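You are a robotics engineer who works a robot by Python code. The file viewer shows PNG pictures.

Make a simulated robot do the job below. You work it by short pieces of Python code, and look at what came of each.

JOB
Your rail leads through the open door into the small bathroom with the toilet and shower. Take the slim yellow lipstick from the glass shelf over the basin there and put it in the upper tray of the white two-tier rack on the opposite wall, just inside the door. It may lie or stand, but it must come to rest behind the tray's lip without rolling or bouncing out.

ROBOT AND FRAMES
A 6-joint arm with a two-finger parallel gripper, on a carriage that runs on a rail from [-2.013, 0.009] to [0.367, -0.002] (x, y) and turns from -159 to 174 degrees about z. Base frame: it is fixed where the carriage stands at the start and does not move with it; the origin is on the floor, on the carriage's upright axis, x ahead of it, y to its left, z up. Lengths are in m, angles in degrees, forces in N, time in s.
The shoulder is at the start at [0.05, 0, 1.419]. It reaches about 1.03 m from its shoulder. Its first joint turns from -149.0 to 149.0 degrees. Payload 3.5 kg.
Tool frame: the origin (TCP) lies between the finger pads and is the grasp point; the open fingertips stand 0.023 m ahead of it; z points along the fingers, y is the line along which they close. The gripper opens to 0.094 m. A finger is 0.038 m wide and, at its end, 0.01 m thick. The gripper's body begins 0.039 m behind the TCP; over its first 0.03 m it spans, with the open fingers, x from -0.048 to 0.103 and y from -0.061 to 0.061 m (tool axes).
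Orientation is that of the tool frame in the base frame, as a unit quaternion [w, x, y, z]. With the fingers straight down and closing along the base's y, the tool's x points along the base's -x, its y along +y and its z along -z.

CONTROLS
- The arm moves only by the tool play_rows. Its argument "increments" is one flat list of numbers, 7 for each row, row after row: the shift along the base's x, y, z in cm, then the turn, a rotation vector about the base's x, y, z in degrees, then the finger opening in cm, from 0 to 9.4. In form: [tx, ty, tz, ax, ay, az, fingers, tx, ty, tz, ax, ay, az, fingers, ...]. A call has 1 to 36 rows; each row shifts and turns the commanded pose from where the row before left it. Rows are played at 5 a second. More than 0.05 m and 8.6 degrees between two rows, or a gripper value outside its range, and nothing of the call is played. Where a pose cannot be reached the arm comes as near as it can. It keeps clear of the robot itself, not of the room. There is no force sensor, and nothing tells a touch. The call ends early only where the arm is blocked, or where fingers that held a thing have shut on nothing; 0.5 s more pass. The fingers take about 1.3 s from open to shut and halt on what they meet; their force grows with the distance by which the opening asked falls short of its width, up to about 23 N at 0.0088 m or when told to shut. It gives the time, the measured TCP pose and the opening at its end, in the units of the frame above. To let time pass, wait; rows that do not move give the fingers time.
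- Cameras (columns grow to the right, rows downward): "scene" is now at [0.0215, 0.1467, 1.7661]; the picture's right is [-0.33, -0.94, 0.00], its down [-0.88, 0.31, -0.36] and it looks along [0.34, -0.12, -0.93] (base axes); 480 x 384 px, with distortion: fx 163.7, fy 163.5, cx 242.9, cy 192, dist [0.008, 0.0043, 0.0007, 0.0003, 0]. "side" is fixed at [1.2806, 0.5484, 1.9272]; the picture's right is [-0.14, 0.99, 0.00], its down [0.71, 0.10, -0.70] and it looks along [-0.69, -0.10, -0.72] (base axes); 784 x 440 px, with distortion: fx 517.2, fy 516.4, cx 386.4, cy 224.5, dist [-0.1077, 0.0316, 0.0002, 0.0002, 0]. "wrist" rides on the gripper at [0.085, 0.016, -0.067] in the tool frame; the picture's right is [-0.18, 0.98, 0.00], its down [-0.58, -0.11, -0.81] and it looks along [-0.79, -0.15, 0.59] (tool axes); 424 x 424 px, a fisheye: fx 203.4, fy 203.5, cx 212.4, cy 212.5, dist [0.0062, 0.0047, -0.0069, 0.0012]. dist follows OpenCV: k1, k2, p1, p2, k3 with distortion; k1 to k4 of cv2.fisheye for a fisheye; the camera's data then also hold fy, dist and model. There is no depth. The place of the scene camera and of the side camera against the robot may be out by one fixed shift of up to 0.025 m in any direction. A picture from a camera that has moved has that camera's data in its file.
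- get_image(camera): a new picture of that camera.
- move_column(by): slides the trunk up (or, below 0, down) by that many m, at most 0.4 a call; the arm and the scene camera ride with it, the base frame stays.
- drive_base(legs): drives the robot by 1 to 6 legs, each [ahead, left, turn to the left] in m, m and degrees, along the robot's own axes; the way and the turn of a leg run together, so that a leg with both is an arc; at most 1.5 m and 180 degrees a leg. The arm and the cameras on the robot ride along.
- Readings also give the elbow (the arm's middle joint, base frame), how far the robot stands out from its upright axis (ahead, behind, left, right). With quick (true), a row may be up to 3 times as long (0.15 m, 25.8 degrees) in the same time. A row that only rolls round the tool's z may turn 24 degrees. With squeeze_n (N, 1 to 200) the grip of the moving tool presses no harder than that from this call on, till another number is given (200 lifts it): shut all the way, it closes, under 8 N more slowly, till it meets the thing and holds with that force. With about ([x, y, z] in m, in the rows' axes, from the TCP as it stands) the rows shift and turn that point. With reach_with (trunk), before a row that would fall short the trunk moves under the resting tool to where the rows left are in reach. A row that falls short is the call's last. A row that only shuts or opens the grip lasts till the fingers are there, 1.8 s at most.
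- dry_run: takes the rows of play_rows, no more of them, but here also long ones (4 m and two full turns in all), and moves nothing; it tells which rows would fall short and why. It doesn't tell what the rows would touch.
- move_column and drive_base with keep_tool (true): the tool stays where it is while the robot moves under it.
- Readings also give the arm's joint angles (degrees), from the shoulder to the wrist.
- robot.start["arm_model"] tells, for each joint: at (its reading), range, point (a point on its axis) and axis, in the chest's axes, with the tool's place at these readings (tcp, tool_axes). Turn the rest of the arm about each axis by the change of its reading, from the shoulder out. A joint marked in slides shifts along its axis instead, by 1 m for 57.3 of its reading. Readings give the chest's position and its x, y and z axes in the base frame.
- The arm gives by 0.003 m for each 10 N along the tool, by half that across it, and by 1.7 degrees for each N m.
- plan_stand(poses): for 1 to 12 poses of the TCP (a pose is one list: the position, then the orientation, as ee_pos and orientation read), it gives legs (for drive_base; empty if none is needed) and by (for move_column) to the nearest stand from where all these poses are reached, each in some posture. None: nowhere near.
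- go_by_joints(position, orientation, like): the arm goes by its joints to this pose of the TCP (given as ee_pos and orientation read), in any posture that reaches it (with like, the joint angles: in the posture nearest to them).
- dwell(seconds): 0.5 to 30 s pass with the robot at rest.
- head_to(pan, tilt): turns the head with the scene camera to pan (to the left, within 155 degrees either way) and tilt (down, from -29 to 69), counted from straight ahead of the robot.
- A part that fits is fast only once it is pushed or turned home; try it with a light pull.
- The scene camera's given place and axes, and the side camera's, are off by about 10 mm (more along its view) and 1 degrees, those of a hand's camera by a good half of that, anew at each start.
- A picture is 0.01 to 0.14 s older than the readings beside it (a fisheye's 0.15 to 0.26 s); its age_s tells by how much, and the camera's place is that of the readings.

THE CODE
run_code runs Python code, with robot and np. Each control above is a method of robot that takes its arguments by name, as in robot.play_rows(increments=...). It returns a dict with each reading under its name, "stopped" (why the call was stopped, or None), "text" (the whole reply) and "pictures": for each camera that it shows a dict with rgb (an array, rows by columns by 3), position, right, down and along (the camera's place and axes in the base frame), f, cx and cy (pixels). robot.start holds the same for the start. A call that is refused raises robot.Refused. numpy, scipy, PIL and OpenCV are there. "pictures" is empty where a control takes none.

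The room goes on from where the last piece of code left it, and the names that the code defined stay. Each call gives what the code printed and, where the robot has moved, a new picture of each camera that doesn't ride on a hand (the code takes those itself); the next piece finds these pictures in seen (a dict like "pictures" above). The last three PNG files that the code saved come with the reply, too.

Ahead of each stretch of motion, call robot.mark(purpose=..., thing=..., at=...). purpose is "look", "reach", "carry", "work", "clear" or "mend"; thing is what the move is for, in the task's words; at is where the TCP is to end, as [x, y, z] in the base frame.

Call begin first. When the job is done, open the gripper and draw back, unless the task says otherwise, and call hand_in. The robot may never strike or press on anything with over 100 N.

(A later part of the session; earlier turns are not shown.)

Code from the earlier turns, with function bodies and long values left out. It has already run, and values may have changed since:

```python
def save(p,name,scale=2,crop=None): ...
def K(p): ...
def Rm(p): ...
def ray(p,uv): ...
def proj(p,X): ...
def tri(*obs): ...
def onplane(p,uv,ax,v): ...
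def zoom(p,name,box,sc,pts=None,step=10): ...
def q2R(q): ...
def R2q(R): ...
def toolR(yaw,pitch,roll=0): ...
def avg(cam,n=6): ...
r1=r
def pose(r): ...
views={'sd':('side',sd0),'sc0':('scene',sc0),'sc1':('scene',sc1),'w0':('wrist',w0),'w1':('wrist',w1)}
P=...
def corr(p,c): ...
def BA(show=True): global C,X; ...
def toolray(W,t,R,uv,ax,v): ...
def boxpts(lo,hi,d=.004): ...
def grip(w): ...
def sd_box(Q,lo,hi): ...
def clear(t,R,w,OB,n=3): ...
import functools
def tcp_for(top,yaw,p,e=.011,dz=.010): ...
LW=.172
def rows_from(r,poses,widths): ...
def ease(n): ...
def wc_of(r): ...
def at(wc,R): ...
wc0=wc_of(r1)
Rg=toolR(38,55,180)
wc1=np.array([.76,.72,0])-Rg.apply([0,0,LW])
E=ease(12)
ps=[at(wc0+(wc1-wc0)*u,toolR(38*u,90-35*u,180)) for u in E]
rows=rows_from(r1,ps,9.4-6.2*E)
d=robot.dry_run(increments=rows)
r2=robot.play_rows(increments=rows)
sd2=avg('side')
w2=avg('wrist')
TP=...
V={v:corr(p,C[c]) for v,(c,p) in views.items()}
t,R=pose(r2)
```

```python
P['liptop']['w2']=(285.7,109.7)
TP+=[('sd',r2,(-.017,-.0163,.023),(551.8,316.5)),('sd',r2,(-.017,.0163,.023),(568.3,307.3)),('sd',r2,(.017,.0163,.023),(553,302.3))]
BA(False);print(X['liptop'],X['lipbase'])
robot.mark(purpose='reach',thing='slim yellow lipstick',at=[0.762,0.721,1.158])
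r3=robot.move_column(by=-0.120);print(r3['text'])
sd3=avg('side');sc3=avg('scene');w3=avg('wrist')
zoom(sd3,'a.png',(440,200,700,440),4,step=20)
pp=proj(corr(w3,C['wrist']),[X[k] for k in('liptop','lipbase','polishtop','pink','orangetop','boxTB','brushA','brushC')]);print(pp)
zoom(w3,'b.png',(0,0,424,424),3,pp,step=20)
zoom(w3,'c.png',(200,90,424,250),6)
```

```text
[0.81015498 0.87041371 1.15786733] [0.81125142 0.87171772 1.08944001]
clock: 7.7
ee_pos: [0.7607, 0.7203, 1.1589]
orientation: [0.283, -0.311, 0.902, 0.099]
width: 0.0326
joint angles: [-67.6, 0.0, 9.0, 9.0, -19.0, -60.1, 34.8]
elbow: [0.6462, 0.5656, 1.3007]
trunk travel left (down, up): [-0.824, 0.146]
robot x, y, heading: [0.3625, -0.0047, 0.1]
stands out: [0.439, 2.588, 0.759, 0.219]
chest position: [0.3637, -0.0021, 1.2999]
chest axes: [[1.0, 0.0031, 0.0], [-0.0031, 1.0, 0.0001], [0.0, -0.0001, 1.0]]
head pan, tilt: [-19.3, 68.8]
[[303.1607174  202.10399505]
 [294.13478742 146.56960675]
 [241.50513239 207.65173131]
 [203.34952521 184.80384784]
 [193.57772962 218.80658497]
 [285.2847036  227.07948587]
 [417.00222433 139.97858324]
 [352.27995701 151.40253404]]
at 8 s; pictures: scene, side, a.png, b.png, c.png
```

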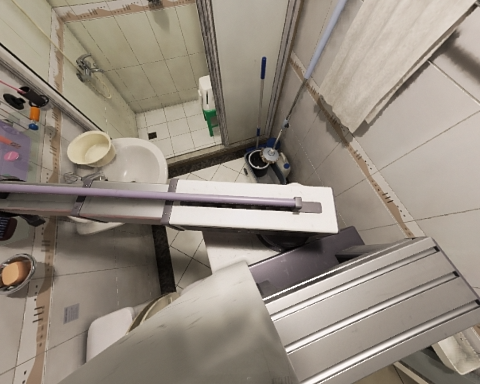

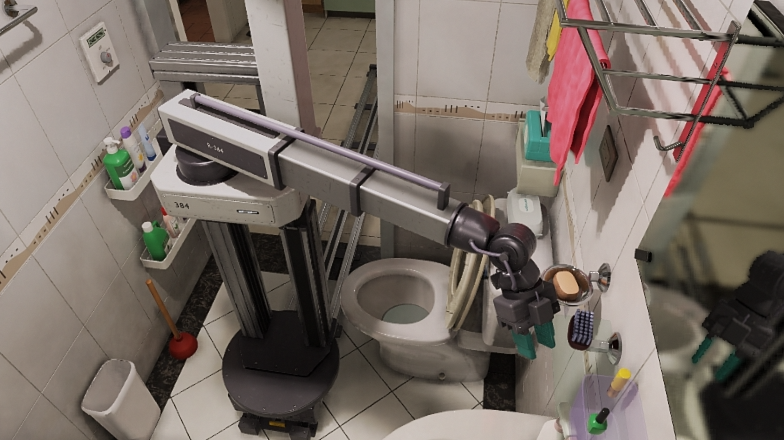

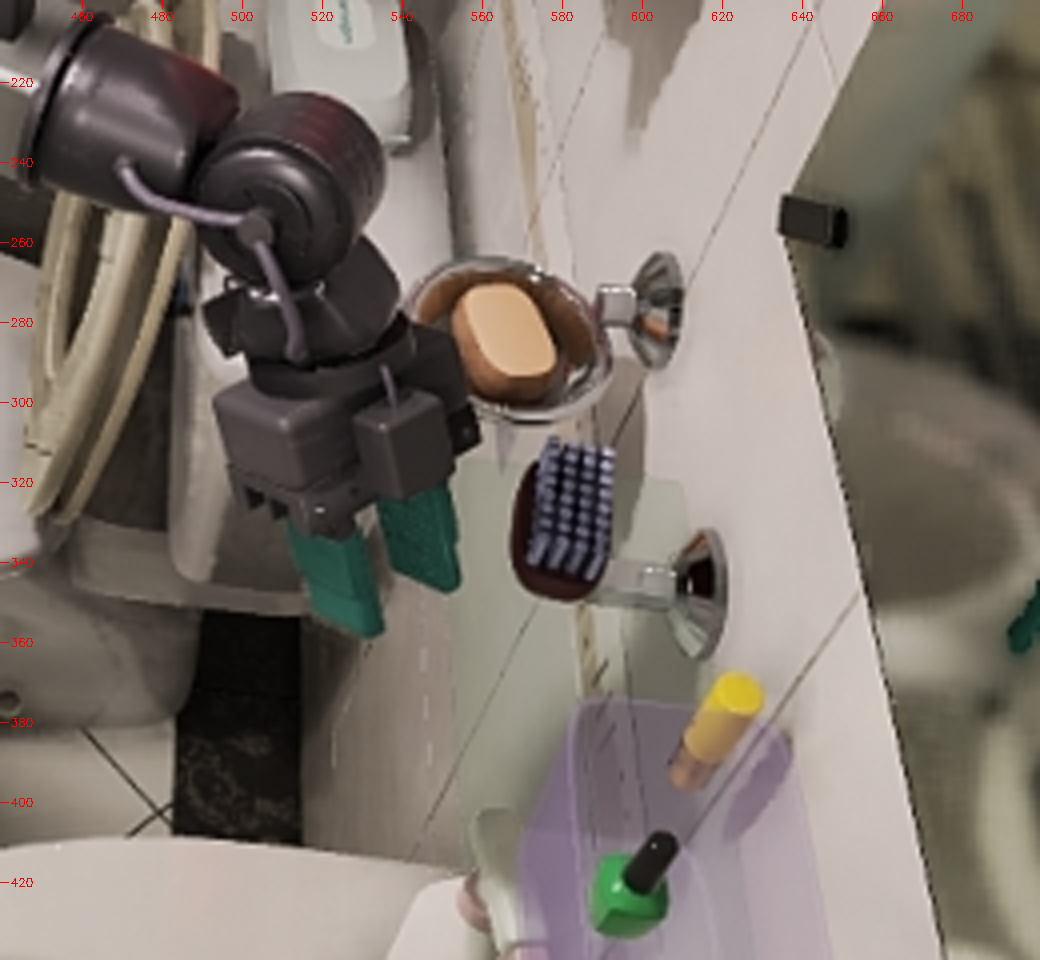

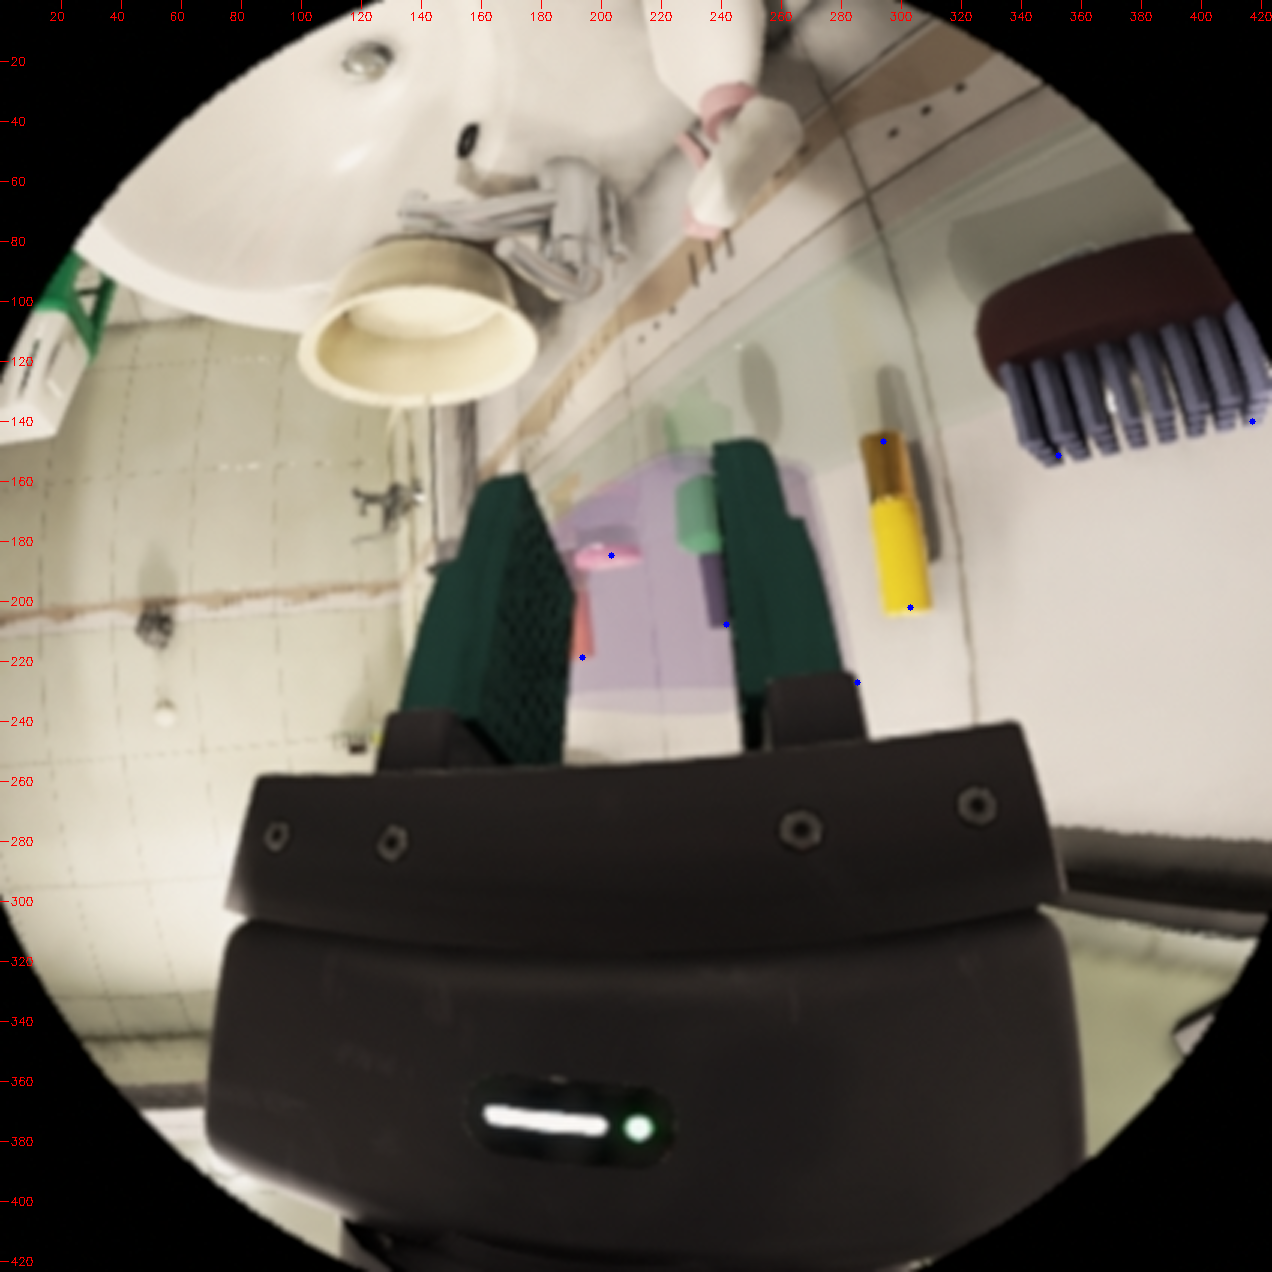

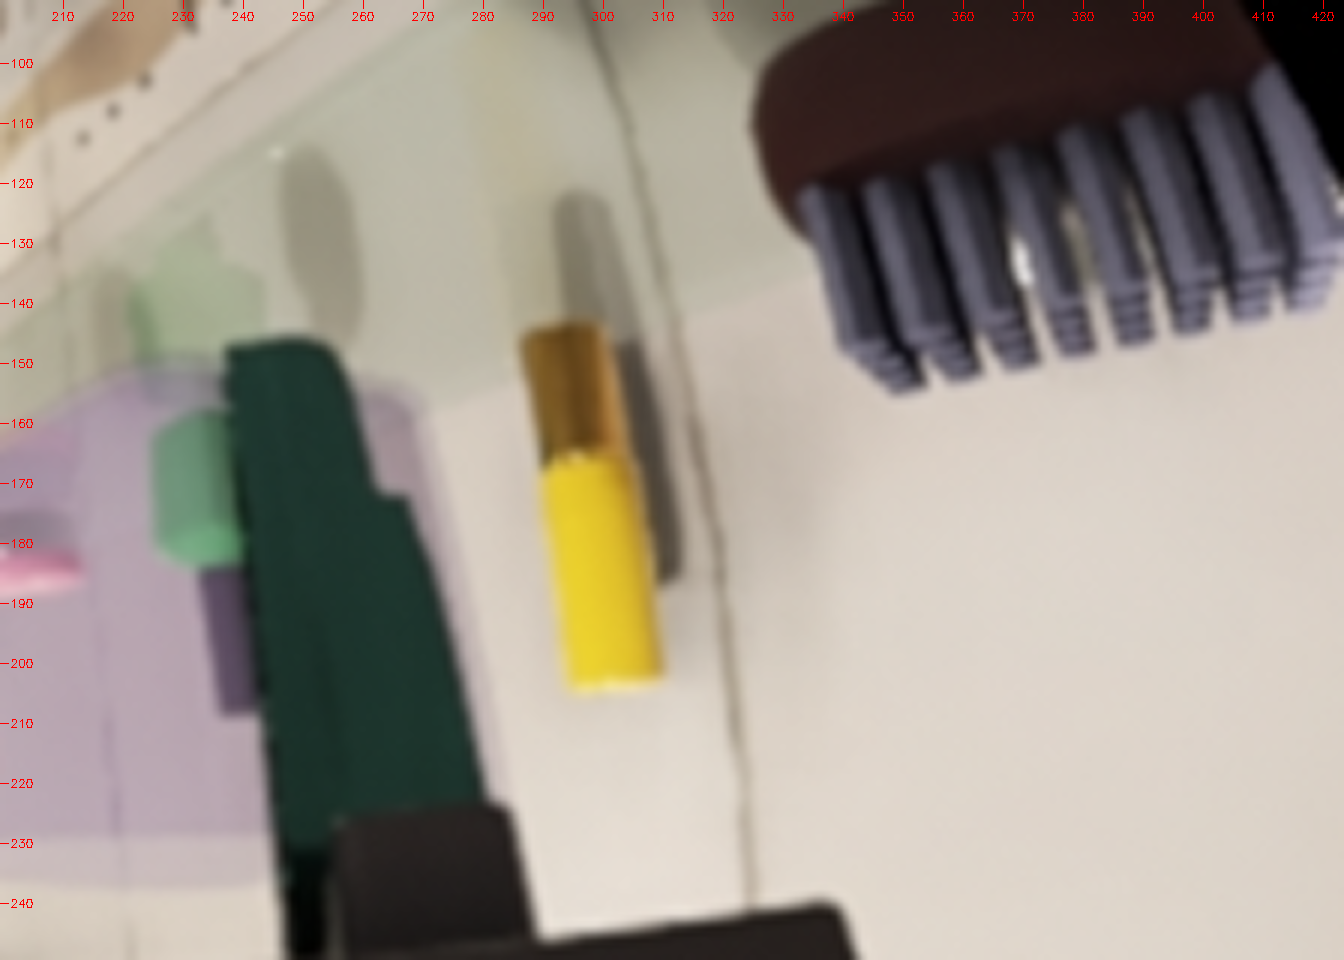

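```python
views['w3']=('wrist',w3)
for k,uv in dict(liptop=(302.2,203.7),lipbase=(293.3,145.5),pink=(202.3,185),polishtop=(240,208.3)).items():P[k]['w3']=uv
P['brushC']=dict(sd=(590,337.3),w2=(311,42),w3=(350.3,154))
P['brushD']=dict(sd=(575.7,335.5),w2=(299,28),w3=(343,147.3))
P['walltile']=dict(w2=(270,21),w3=(289,64),w1=(401,144.5))
P['walldot']=dict(w2=(276,4.5),w3=(297.3,43.7),w1=(398.7,129.7))
P['brushA']['w3']=(416.7,140.3)
TP+=[('sd',r3,(-.017,-.0163,.023),(535.3,356.5)),('sd',r3,(-.017,.0163,.023),(550.8,347.5))]
BA()
V={v:corr(p,C[c]) for v,(c,p) in views.items()}
def xline(*obs):
    A=[];b=[]
    for v,uv in obs:
        o,d=ray(V[v],uv);n=np.array([-d[2],d[1]]);n/=np.linalg.norm(n);A.append(n);b.append(n@o[1:])
    return np.linalg.lstsq(np.array(A),np.array(b),rcond=None)[0].round(4)
print('mirror back edge',xline(('w2',(319,175.5)),('w3',(370,275.5))),'front edge',xline(('w2',(320,191)),('w3',(370,298))),'glass edge',xline(('w2',(320,195)),('w3',(370,303.5)),('sd',(655,350))))
print('dia',15.8/203.4*np.linalg.norm(X['liptop']-V['w3']['position']))
print('box edge',onplane(V['w2'],(272,136.5),2,1.187),onplane(V['w2'],(250,130),2,1.187),[onplane(V['sd'],uv,2,1.187) for uv in [(600,375),(615,376),(630,379),(637,386)]])
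```

```text
side [-0.006  -0.0069  0.0038] [ 0.27 -0.31  0.08]
scene [ 0.0126  0.0121 -0.0047] [-0.45  0.4   0.09]
wrist [0.0019 0.0001 0.0033] [-0.33 -0.35 -0.14]
liptop [0.811  0.8693 1.1592]
lipbase [0.8121 0.8713 1.0889]
polishtop [0.8804 0.8301 1.156 ]
pink [0.9815 0.8302 1.1059]
orangetop [1.0357 0.83   1.1622]
soap [0.5566 0.8161 1.0756]
purplecap [ 0.0167 -0.5339  0.9649]
pump [ 0.1054 -0.536   0.9878]
plunger [ 0.2574 -0.5057  0.4565]
lowcorner [ 0.1645 -0.5843  0.4662]
trayFR [-0.2805 -0.4976  0.8103]
trayBR [-0.2807 -0.593   0.8096]
dot1 [-0.1919 -0.5959  0.9213]
dot2 [-0.2176 -0.5973  0.9189]
boxTB [0.8442 0.8712 1.1868]
tubetopa [-0.0411 -0.5287  0.9286]
tubetopb [-0.0851 -0.5382  0.9211]
brushA [0.6705 0.8404 1.1272]
brushC [0.727  0.8304 1.1273]
brushD [0.7228 0.8064 1.1269]
walltile [0.8051 0.9055 0.9459]
walldot [0.7753 0.9037 0.9207]
[('lipbase', 'w1', array([-1.5,  0.1])), ('boxTB', 'sd', array([-2.6,  0.6])), ('boxTB', 'w2', array([0.4, 1.2])), ('brushD', 'sd', array([ 0.8, -1.2])), ('tool', 'w1', array([-0.5, -1.2])), ('tool', 'w1', array([-1.2,  0.8])), ('tool', 'w1', array([-1.9, -1.3])), ('tool', 'w2', array([1.8, 0.7])), ('tool', 'w2', array([ 0.6, -1.2])), ('tool', 'w2', array([-1.8,  1.5]))]
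mirror back edge [0.8979 1.2474] front edge [0.8835 1.2678] glass edge [0.8748 1.2713]
dia 0.019069784358483624
box edge [0.8407 0.867  1.187 ] [0.8364 0.8251 1.187 ] [array([0.8371, 0.8172, 1.187 ]), array([0.836 , 0.8414, 1.187 ]), array([0.8386, 0.865 , 1.187 ]), array([0.8498, 0.8743, 1.187 ])]
at 8 s; pictures: none, as the robot has not moved
```

```python
print('box foot',[onplane(V['w2'],uv,2,1.089) for uv in [(228,72.5),(240,76),(252,80.5)]],[onplane(V['w3'],uv,2,1.089) for uv in [(228,149),(262,151.5)]])
def grip(w):
    sp=np.random.RandomState(0).randn(600,3);sp/=np.linalg.norm(sp,axis=1)[:,None]
    f=np.r_[boxpts((-.0175,w/2,.0),(.0175,w/2+.010,.0225)),boxpts((-.019,w/2,-.039),(.019,w/2+.0135,.003))]
    Rc=np.array([[-.18,.98,0],[-.58,-.11,-.81],[-.79,-.15,.59]])
    cam=boxpts((-.015,-.015,-.025),(.015,.015,.005))@Rc+[.085,.016,-.067]
    return dict(fing=np.r_[f,f*[1,-1,1]],body=boxpts((-.022,-.049,-.09),(.022,.049,-.039)),sbox=boxpts((-.048,-.015,-.085),(-.023,.015,-.049)),
      cam=np.r_[cam,boxpts((.02,0,-.105),(.09,.03,-.072))],wrist=np.r_[sp*.06+[0,0,-.172],sp*.042+[0,0,-.11]])
GR=functools.lru_cache(None)(grip)
OB1=dict(wall=((0,.904,0),(2,1,2)),box=((.838,.785,1.09),(1.08,.876,1.188)),mirror=((.63,.875,1.263),(1.3,1,2)),brush=((.655,.79,1.09),(.738,.85,1.129)),shelf=((.63,.77,1.07),(1.3,.9,1.09)))
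Rg=toolR(35,55,180);h=np.array([np.cos(np.radians(35)),np.sin(np.radians(35)),0])
tg=tcp_for([.8113,.870,1.159],35,55);t3,R3=pose(r3);tg[2]=t3[2]
print(tg,clear(tg,Rg,.029,OB1,6));print(clear(tg+[0,0,.012],Rg,.019,OB1,4))
tp=tg-.03*h;ctrl=np.array([.757,.825,t3[2]])
E=ease(9);ps=[((1-u)**2*t3+2*u*(1-u)*ctrl+u*u*tp,toolR(38-3*u,55,180)) for u in E]
OBL=dict(OB1,lip=((.801,.86,1.09),(.821,.88,1.16)))
for t,R in ps:print(t.round(3),clear(t,R,.029,OBL,3))
rows=rows_from(r3,ps,[2.9]*9);print(robot.dry_run(increments=rows)['text'])
```

```text
box foot [array([0.85  , 0.8183, 1.089 ]), array([0.8492, 0.8384, 1.089 ]), array([0.8498, 0.8613, 1.089 ])] [array([0.8503, 0.7992, 1.089 ]), array([0.8448, 0.8471, 1.089 ])]
[0.79809704 0.86075519 1.1589    ] [(0.004, 'fing', 'box'), (0.006, 'body', 'wall'), (0.008, 'fing', 'wall'), (0.01, 'sbox', 'mirror'), (0.011, 'wrist', 'mirror'), (0.018, 'body', 'mirror')]
[(0.005, 'sbox', 'mirror'), (0.006, 'body', 'mirror'), (0.006, 'body', 'wall'), (0.006, 'fing', 'box')]
[0.76  0.727 1.159] [(0.041, 'fing', 'brush'), (0.047, 'fing', 'shelf'), (0.069, 'body', 'brush')]
[0.76  0.745 1.159] [(0.026, 'fing', 'brush'), (0.041, 'fing', 'shelf'), (0.058, 'body', 'brush')]
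[0.76  0.769 1.159] [(0.007, 'fing', 'brush'), (0.04, 'fing', 'shelf'), (0.046, 'fing', 'box')]
[0.761 0.793 1.159] [(0.007, 'fing', 'brush'), (0.04, 'cam', 'brush'), (0.04, 'fing', 'box')]
[0.763 0.813 1.159] [(0.009, 'fing', 'brush'), (0.025, 'cam', 'brush'), (0.031, 'fing', 'lip')]
[0.766 0.828 1.159] [(0.012, 'fing', 'brush'), (0.021, 'fing', 'lip'), (0.022, 'cam', 'brush')]
[0.77  0.837 1.159] [(0.015, 'fing', 'brush'), (0.018, 'fing', 'lip'), (0.021, 'cam', 'brush')]
[0.772 0.842 1.159] [(0.014, 'fing', 'lip'), (0.019, 'fing', 'brush'), (0.02, 'cam', 'brush')]
[0.774 0.844 1.159] [(0.013, 'fing', 'lip'), (0.02, 'cam', 'brush'), (0.02, 'fing', 'brush')]
every row is in reach
at 8 s; pictures: scene, side
```

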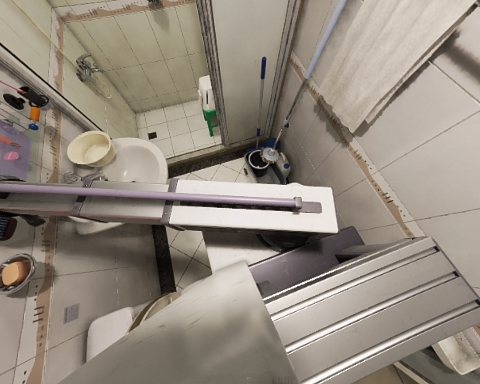

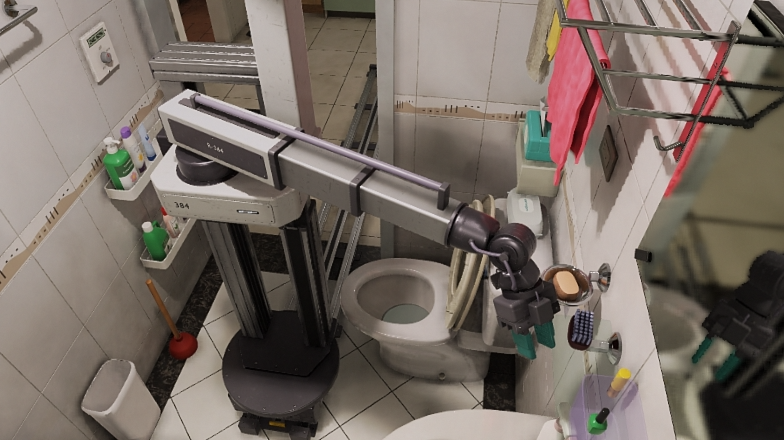

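```python
ctrl=np.array([.778,.79,t3[2]]);Rg=toolR(36,55,180);h=np.array([np.cos(np.radians(36)),np.sin(np.radians(36)),0])
tg=tcp_for([.8113,.870,1.159],36,55);tg[2]=t3[2];tp=tg-.028*h
E=ease(8);ps=[((1-u)**2*t3+2*u*(1-u)*ctrl+u*u*tp,toolR(38-2*u,55,180)) for u in E]
print(min(clear(t,R,.03,OBL,1) for t,R in ps))
robot.mark(purpose='reach',thing='slim yellow lipstick',at=tg.tolist())
r4=robot.play_rows(increments=rows_from(r3,ps,[2.9]*8));print(r4['text'],tp)
sd4=avg('side');w4=avg('wrist')
zoom(sd4,'a.png',(520,240,700,440),6)
pp=proj(corr(w4,C['wrist']),[X[k] for k in('liptop','lipbase','polishtop','pink','orangetop','boxTB','walltile','brushC')]);print(pp)
zoom(w4,'b.png',(0,0,424,424),3,pp,step=20)
zoom(w4,'c.png',(130,80,300,250),6)
```

```text
[(0.012, 'fing', 'lip')]
clock: 9.7
ee_pos: [0.7764, 0.8437, 1.1577]
orientation: [0.289, -0.295, 0.906, 0.092]
width: 0.0288
joint angles: [-70.2, 0.0, 12.5, 12.5, -22.1, -61.6, 40.0]
elbow: [0.6627, 0.6895, 1.2979]
joints allow a turn about the tool's z of: [130.0, -210.0]
trunk travel left (down, up): [-0.824, 0.146]
robot x, y, heading: [0.3625, -0.0047, 0.1]
stands out: [0.452, 2.588, 0.882, 0.219]
chest position: [0.3637, -0.0013, 1.2996]
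chest axes: [[1.0, 0.0031, -0.0001], [-0.0031, 1.0, 0.0], [0.0001, 0.0, 1.0]]
head pan, tilt: [-19.3, 68.8] [0.77560792 0.84406818 1.1589    ]
[[220.50476991 207.60560967]
 [212.79456959 121.55752313]
 [151.37692547 213.06697037]
 [137.72885098 183.28154465]
 [136.90831841 221.87169837]
 [207.37134131 241.20997694]
 [229.32297271  24.05024132]
 [231.37770038  97.74931781]]
at 10 s; pictures: scene, side, a.png, b.png, c.png
```

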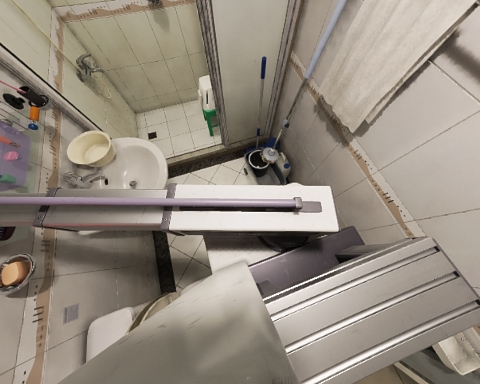

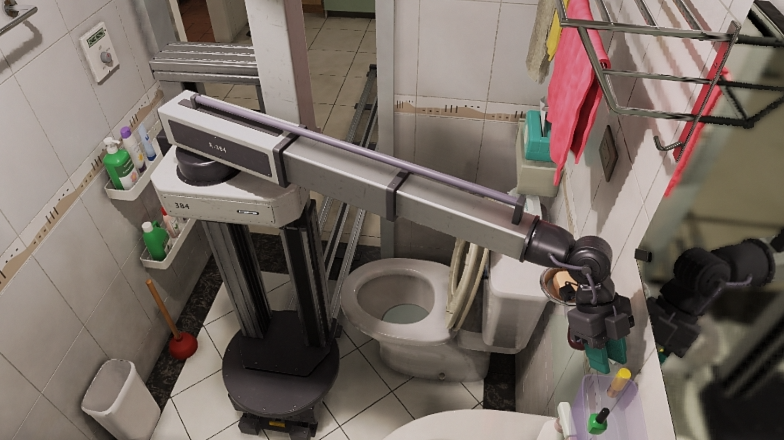

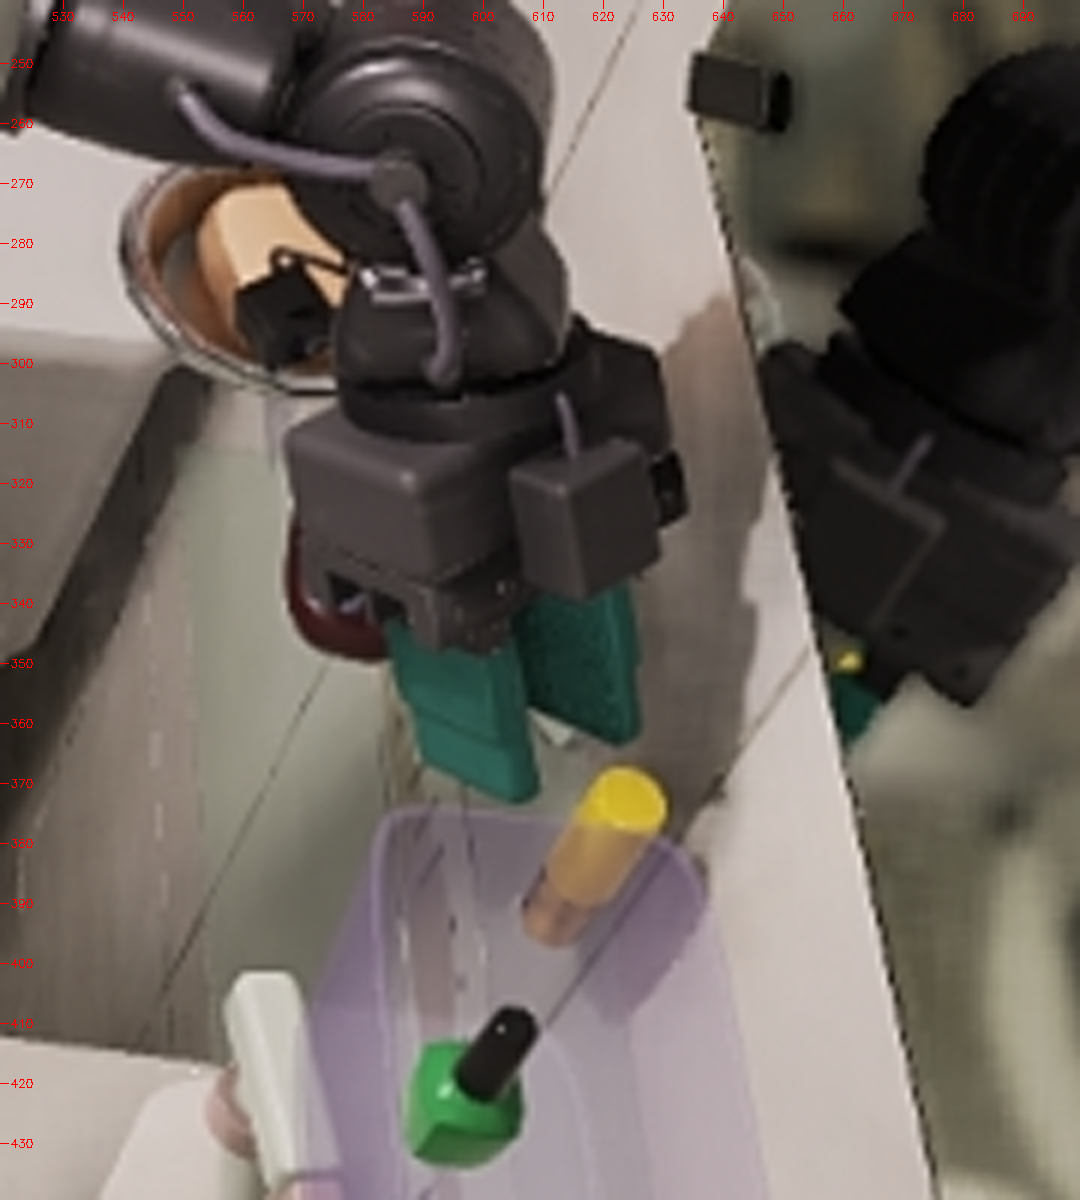

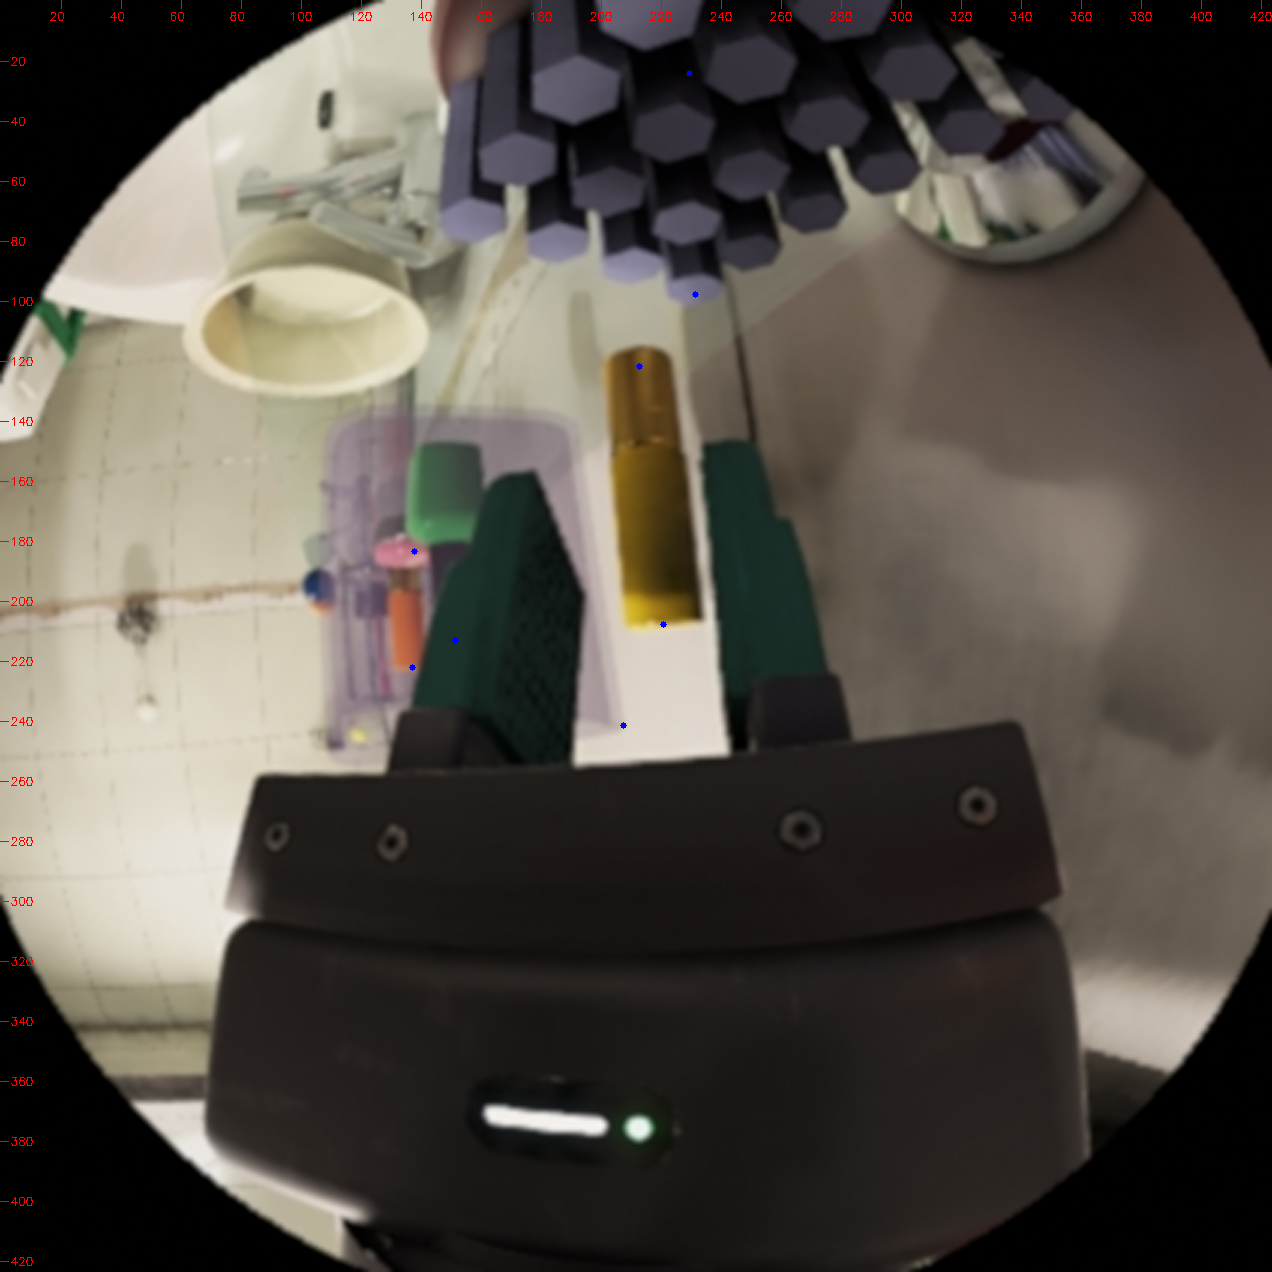

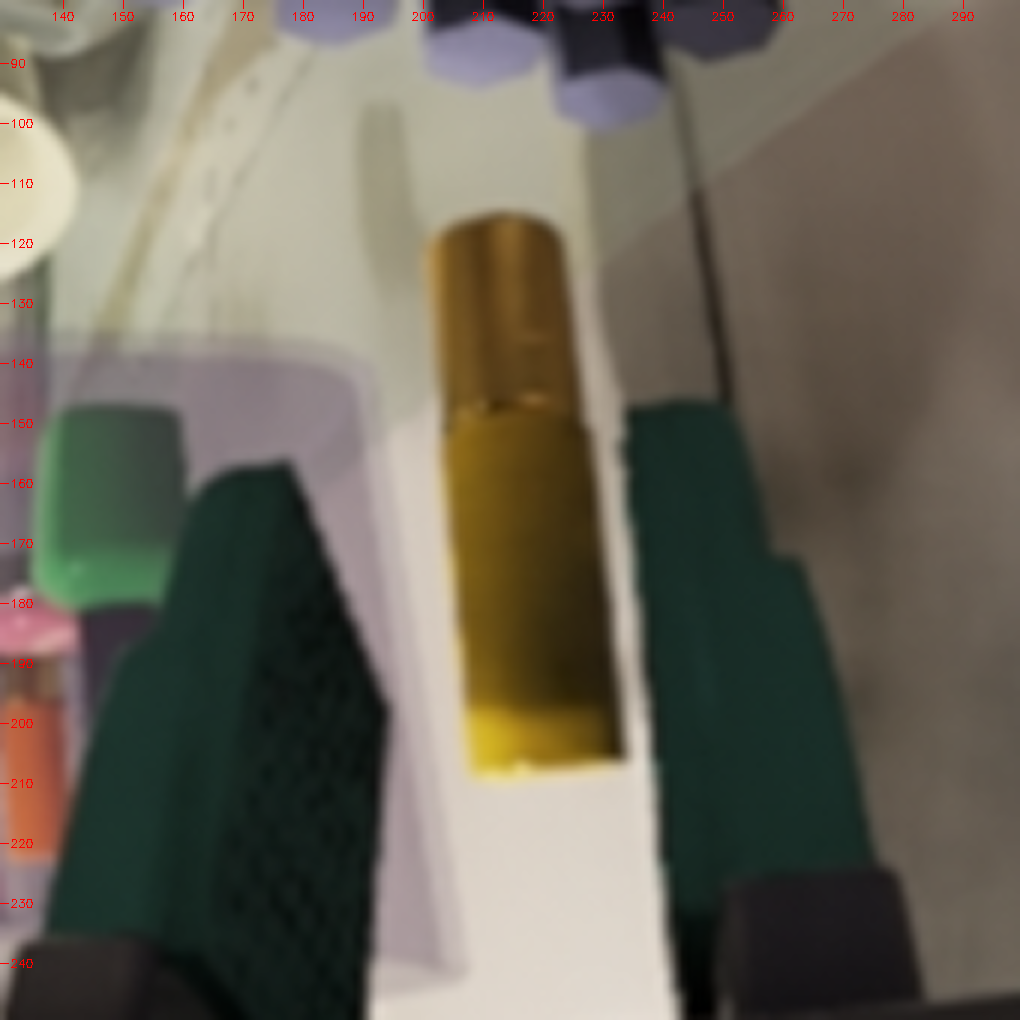

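```python
views['w4']=('wrist',w4)
for k,uv in dict(liptop=(220.8,207.8),lipbase=(211.8,119.8),brushC=(231,96),brushD=(157.5,73),boxTB=(207,241)).items():P[k]['w4']=uv
P['boxTB'].pop('sd')
TP+=[('sd',r4,(-.017,-.0144,.023),(609,371)),('sd',r4,(-.017,.0144,.023),(622,363.3)),('w4',r4,(.017,-.0144,.023),(177.7,156.3)),('w4',r4,(-.017,-.0144,.023),(194.3,198)),('w4',r4,(.017,.0144,.023),(233.5,147.7))]
BA(False);print(X['liptop'],X['lipbase'],X['boxTB'],X['walltile'])
V={v:corr(p,C[c]) for v,(c,p) in views.items()}
t4,R4=pose(r4);L=(2*X['liptop']+X['lipbase'])/3;L[2]=X['liptop'][2]
print('in tool',R4.inv().apply(X['liptop']-t4),R4.inv().apply(X['lipbase']-t4))
tg=tcp_for(L,36,55,e=.012);tg[2]=t4[2];print(tg,tg-t4,clear(tg,Rg,.029,OB1,5))
```

```text
[0.81093387 0.86947345 1.15879481] [0.81183249 0.87083406 1.08788642] [0.84404309 0.87086818 1.18579773] [0.80495233 0.90563733 0.94505686]
in tool [-0.03579399  0.00054713  0.02401143] [0.00394658 0.00138955 0.08275354]
[0.79900282 0.86104094 1.1577    ] [0.02260282 0.01734094 0.        ] [(0.003, 'fing', 'box'), (0.006, 'body', 'wall'), (0.007, 'fing', 'wall'), (0.011, 'sbox', 'mirror'), (0.011, 'wrist', 'mirror')]
at 10 s; pictures: none, as the robot has not moved
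```

```python
E=ease(5);ps=[(t4+(tg-t4)*u,R4) for u in E]
r5=robot.play_rows(increments=rows_from(r4,ps,[2.9]*5));print(r5['text'],tg)
t5,R5=pose(r5);w5=robot.get_image(camera='wrist')['pictures']['wrist']
zoom(w5,'b.png',(130,80,300,250),5)
if r5['stopped'] is None and np.linalg.norm(t5-tg)<.004:
    r6=robot.play_rows(increments=[0,0,0,0,0,0,0],squeeze_n=12);print(r6['text'])
sd6=avg('side');w6=avg('wrist')
zoom(sd6,'a.png',(520,240,700,440),6)
zoom(w6,'c.png',(130,80,300,250),5)
```

```text
clock: 11.2
ee_pos: [0.7982, 0.8586, 1.16]
orientation: [0.29, -0.299, 0.904, 0.097]
width: 0.0288
joint angles: [-69.0, 0.0, 13.1, 13.1, -21.1, -60.6, 38.2]
elbow: [0.6823, 0.7082, 1.2992]
joints allow a turn about the tool's z of: [130.0, -210.0]
trunk travel left (down, up): [-0.824, 0.146]
robot x, y, heading: [0.3625, -0.0047, 0.1]
stands out: [0.475, 2.588, 0.897, 0.219]
chest position: [0.3628, -0.0027, 1.2999]
chest axes: [[1.0, 0.003, 0.0002], [-0.0031, 1.0, 0.0007], [-0.0002, -0.0007, 1.0]]
head pan, tilt: [-19.3, 68.8] [0.79900282 0.86104094 1.1577    ]
clock: 12.4
ee_pos: [0.7984, 0.8587, 1.1599]
orientation: [0.29, -0.299, 0.904, 0.098]
width: 0.0193
joint angles: [-69.0, 0.0, 13.1, 13.1, -21.1, -60.5, 38.2]
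elbow: [0.6814, 0.7062, 1.3004]
joints allow a turn about the tool's z of: [130.0, -210.0]
trunk travel left (down, up): [-0.824, 0.146]
robot x, y, heading: [0.3625, -0.0047, 0.1]
stands out: [0.472, 2.588, 0.897, 0.219]
chest position: [0.3628, -0.0027, 1.2996]
chest axes: [[1.0, 0.0032, 0.0003], [-0.0032, 1.0, 0.0007], [-0.0003, -0.0007, 1.0]]
head pan, tilt: [-19.3, 68.8]
at 12 s; pictures: scene, side, b.png, a.png, c.png
```

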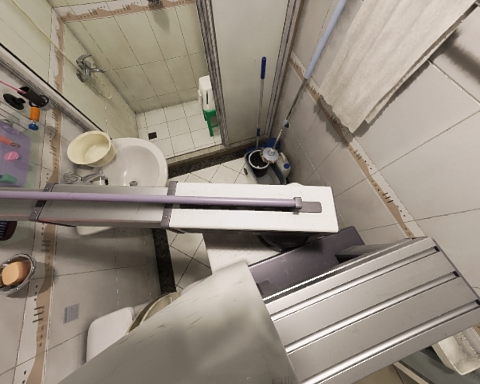

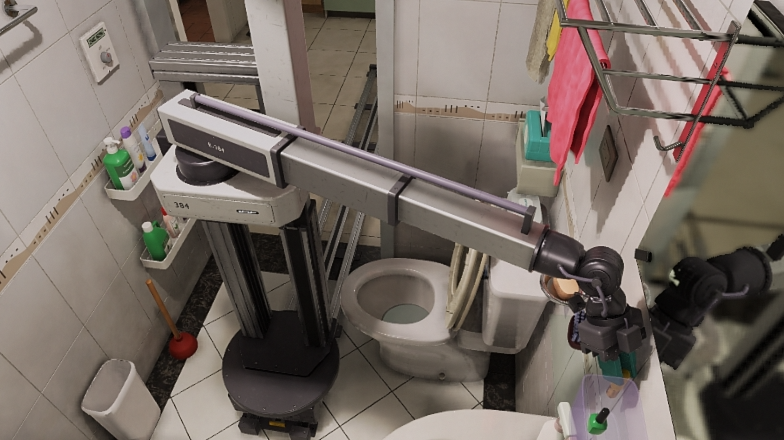

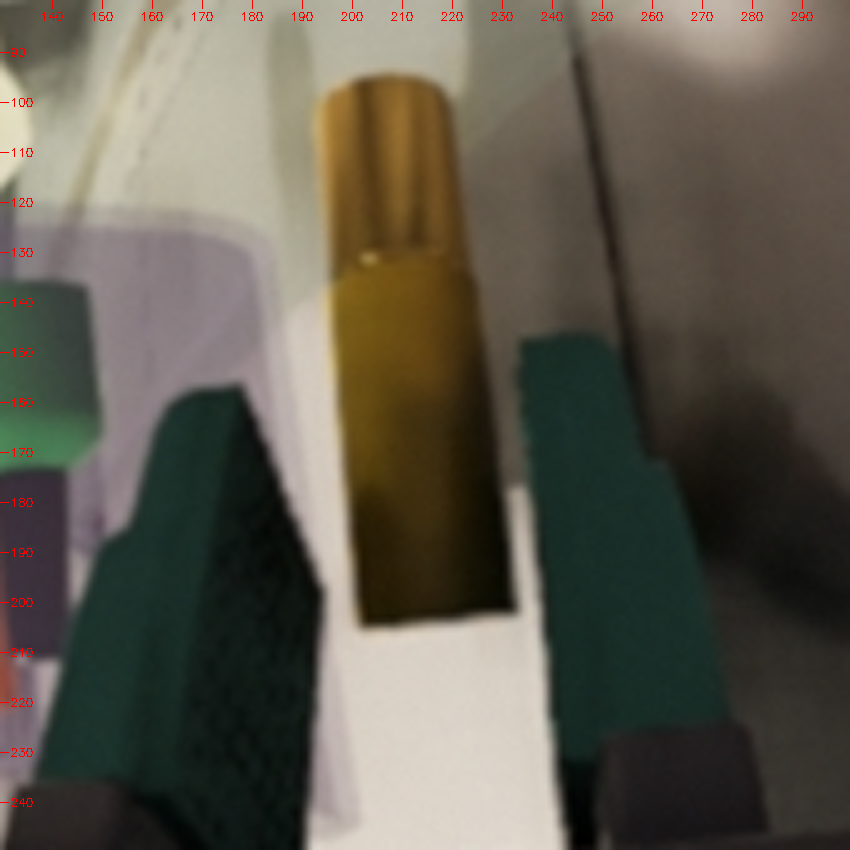

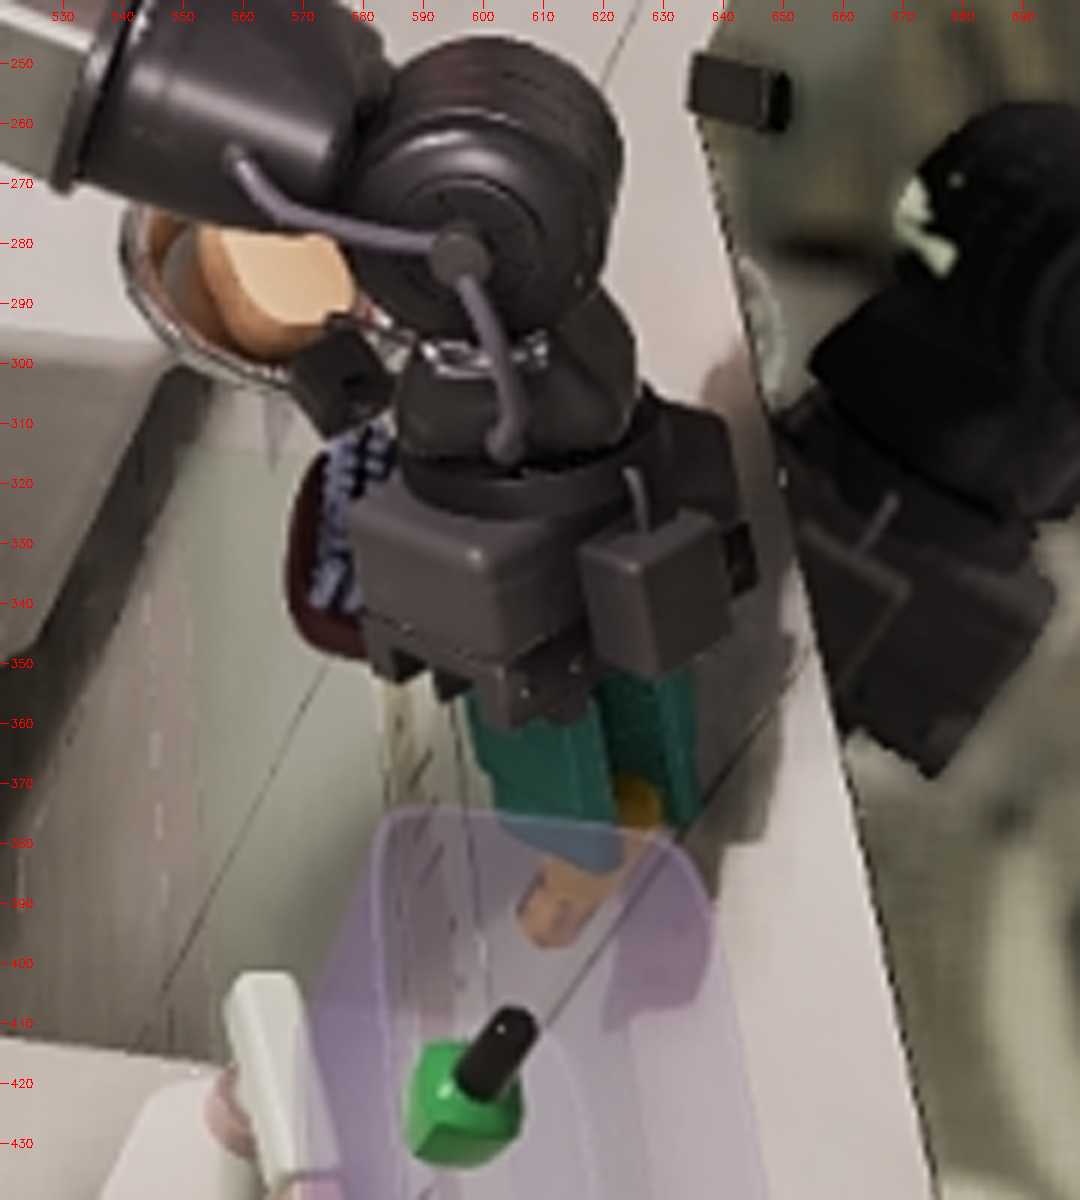

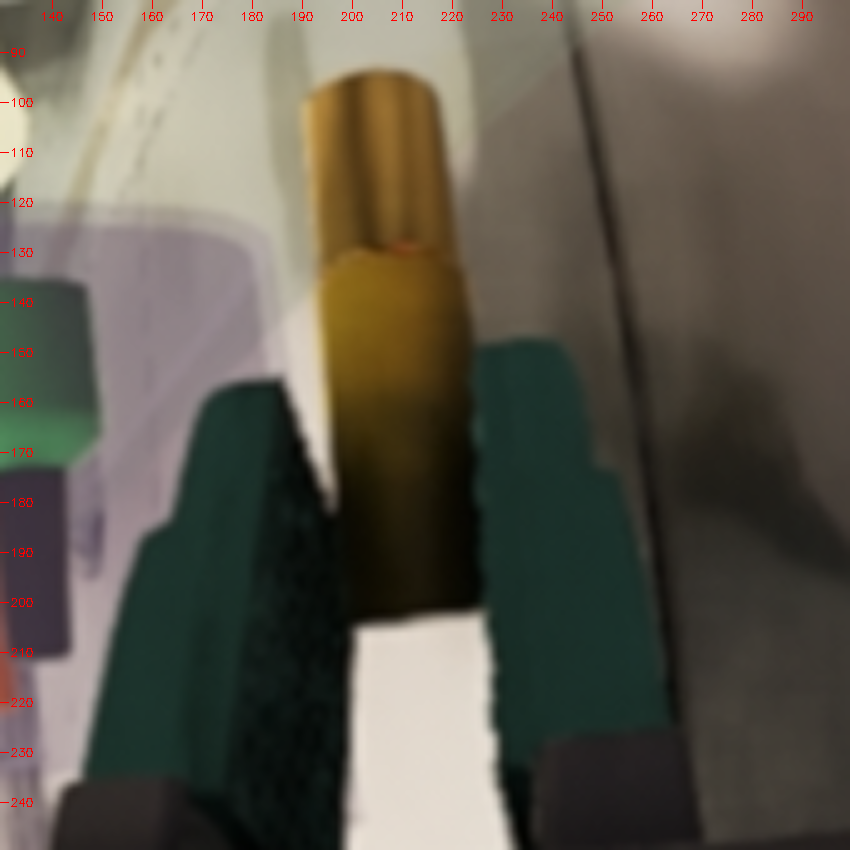

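```python
t6,R6=pose(r6);wc6=wc_of(r6);zc=wc6[2]
z=R6.apply([0,0,1]);print('yaw,pitch',np.degrees([np.arctan2(z[1],z[0]),np.arcsin(-z[2])]),R6.apply([0,1,0]),wc6)
Ltool=[R6.inv().apply(np.array([.8115,.8695,zz])-t6)*[1,0,1] for zz in (1.159,1.088)];print(Ltool)
print('thermo',[onplane(V['sd'],uv,1,-.56) for uv in [(79,38),(102,21),(118,65),(97,81)]],onplane(V['sd'],(108,56),1,-.54))
sh=np.array([.4135,-.0015])
def polar(hd,l,yaw,p=55): return at([*(sh+l*np.array([np.cos(np.radians(hd)),np.sin(np.radians(hd))])),zc],toolR(yaw,p,180))
ps=[polar(68,.7,36),polar(55,.5,25),polar(30,.42,5),polar(0,.42,-15),polar(-30,.42,-35),polar(-60,.42,-55),polar(-90,.41,-75),polar(-105,.42,-85),polar(-115,.44,-90),polar(-120,.46,-95),polar(-125,.5,-100),polar(-130,.53,-100),polar(-135,.58,-100),polar(-140,.64,-105),polar(-143.5,.70,-105)]
print(robot.dry_run(increments=rows_from(r6,ps,[0]*len(ps)))['text'])
```

```text
yaw,pitch [36.97345421 54.35586783] [-0.59724029  0.80205354  0.00376279] [0.71832255 0.79841546 1.29967617]
[array([-0.01325411,  0.        ,  0.01061562]), array([0.02812021, 0.        , 0.06831392])]
thermo [array([ 0.0175, -0.56  ,  1.2887]), array([-0.1071, -0.56  ,  1.2851]), array([-0.1047, -0.56  ,  1.1342]), array([ 0.017, -0.56 ,  1.145])] [-0.0498 -0.54    1.1961]
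would fall short: row 4, 5, 6, 7, 8, 9, 10, 11, 12, 13, 14, 15 (row 4: the arm can't take that pose from this posture; short by 0.237 m and 19.0 degrees; no clear posture reaches the last pose from here; with reach_with the robot looks for a place from which the rows are in reach)
at 12 s; pictures: scene, side
```

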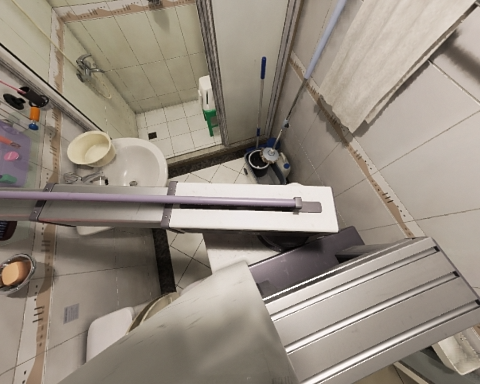

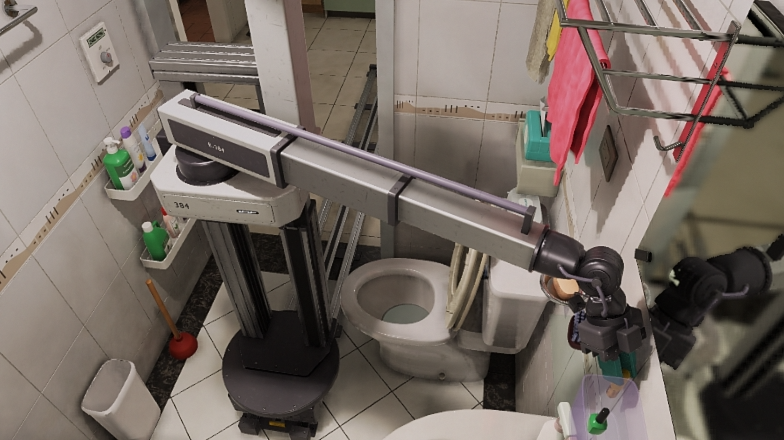

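```python
for l in (.41,.42,.44,.47,.55):
    hs=list(range(50,-150,-10))
    ps=[polar(68,.7,36),polar(60,l+.05,30)]+[polar(hd,l,np.interp(hd,[-145,60],[-105,30])) for hd in hs]
    print(l,robot.dry_run(increments=rows_from(r6,ps,[0]*len(ps)))['text'])
```

```text
0.41 would fall short: row 5, 6, 9, 10, 15, 16, 17, 18, 19, 20, 21, 22 (row 5: joint 2, 3 at its end (1 is at the shoulder); short by 0.062 m and 5.0 degrees; no clear posture reaches the last pose from here; with reach_with the robot looks for a place from which the rows are in reach)
0.42 would fall short: row 5, 6, 7, 9, 10, 17, 20, 21, 22 (row 5: the arm can't take that pose from this posture; short by 0.073 m and 5.0 degrees; no clear posture reaches the last pose from here; with reach_with the robot looks for a place from which the rows are in reach)
0.44 would fall short: row 5, 6, 8, 10, 11, 12, 17, 20, 21, 22 (row 5: the arm can't take that pose from this posture; short by 0.033 m and 2.0 degrees; no clear posture reaches the last pose from here; with reach_with the robot looks for a place from which the rows are in reach)
0.47 would fall short: row 5, 6, 7, 8, 10, 11, 12, 17, 20, 21, 22 (row 5: the arm can't take that pose from this posture; short by 0.035 m and 2.0 degrees; no clear posture reaches the last pose from here; with reach_with the robot looks for a place from which the rows are in reach)
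0.55 would fall short: row 5, 8, 9, 18, 20, 21, 22 (row 5: the arm can't take that pose from this posture; short by 0.012 m and 1.0 degrees; no clear posture reaches the last pose from here; with reach_with the robot looks for a place from which the rows are in reach)
at 12 s; pictures: scene, side
```

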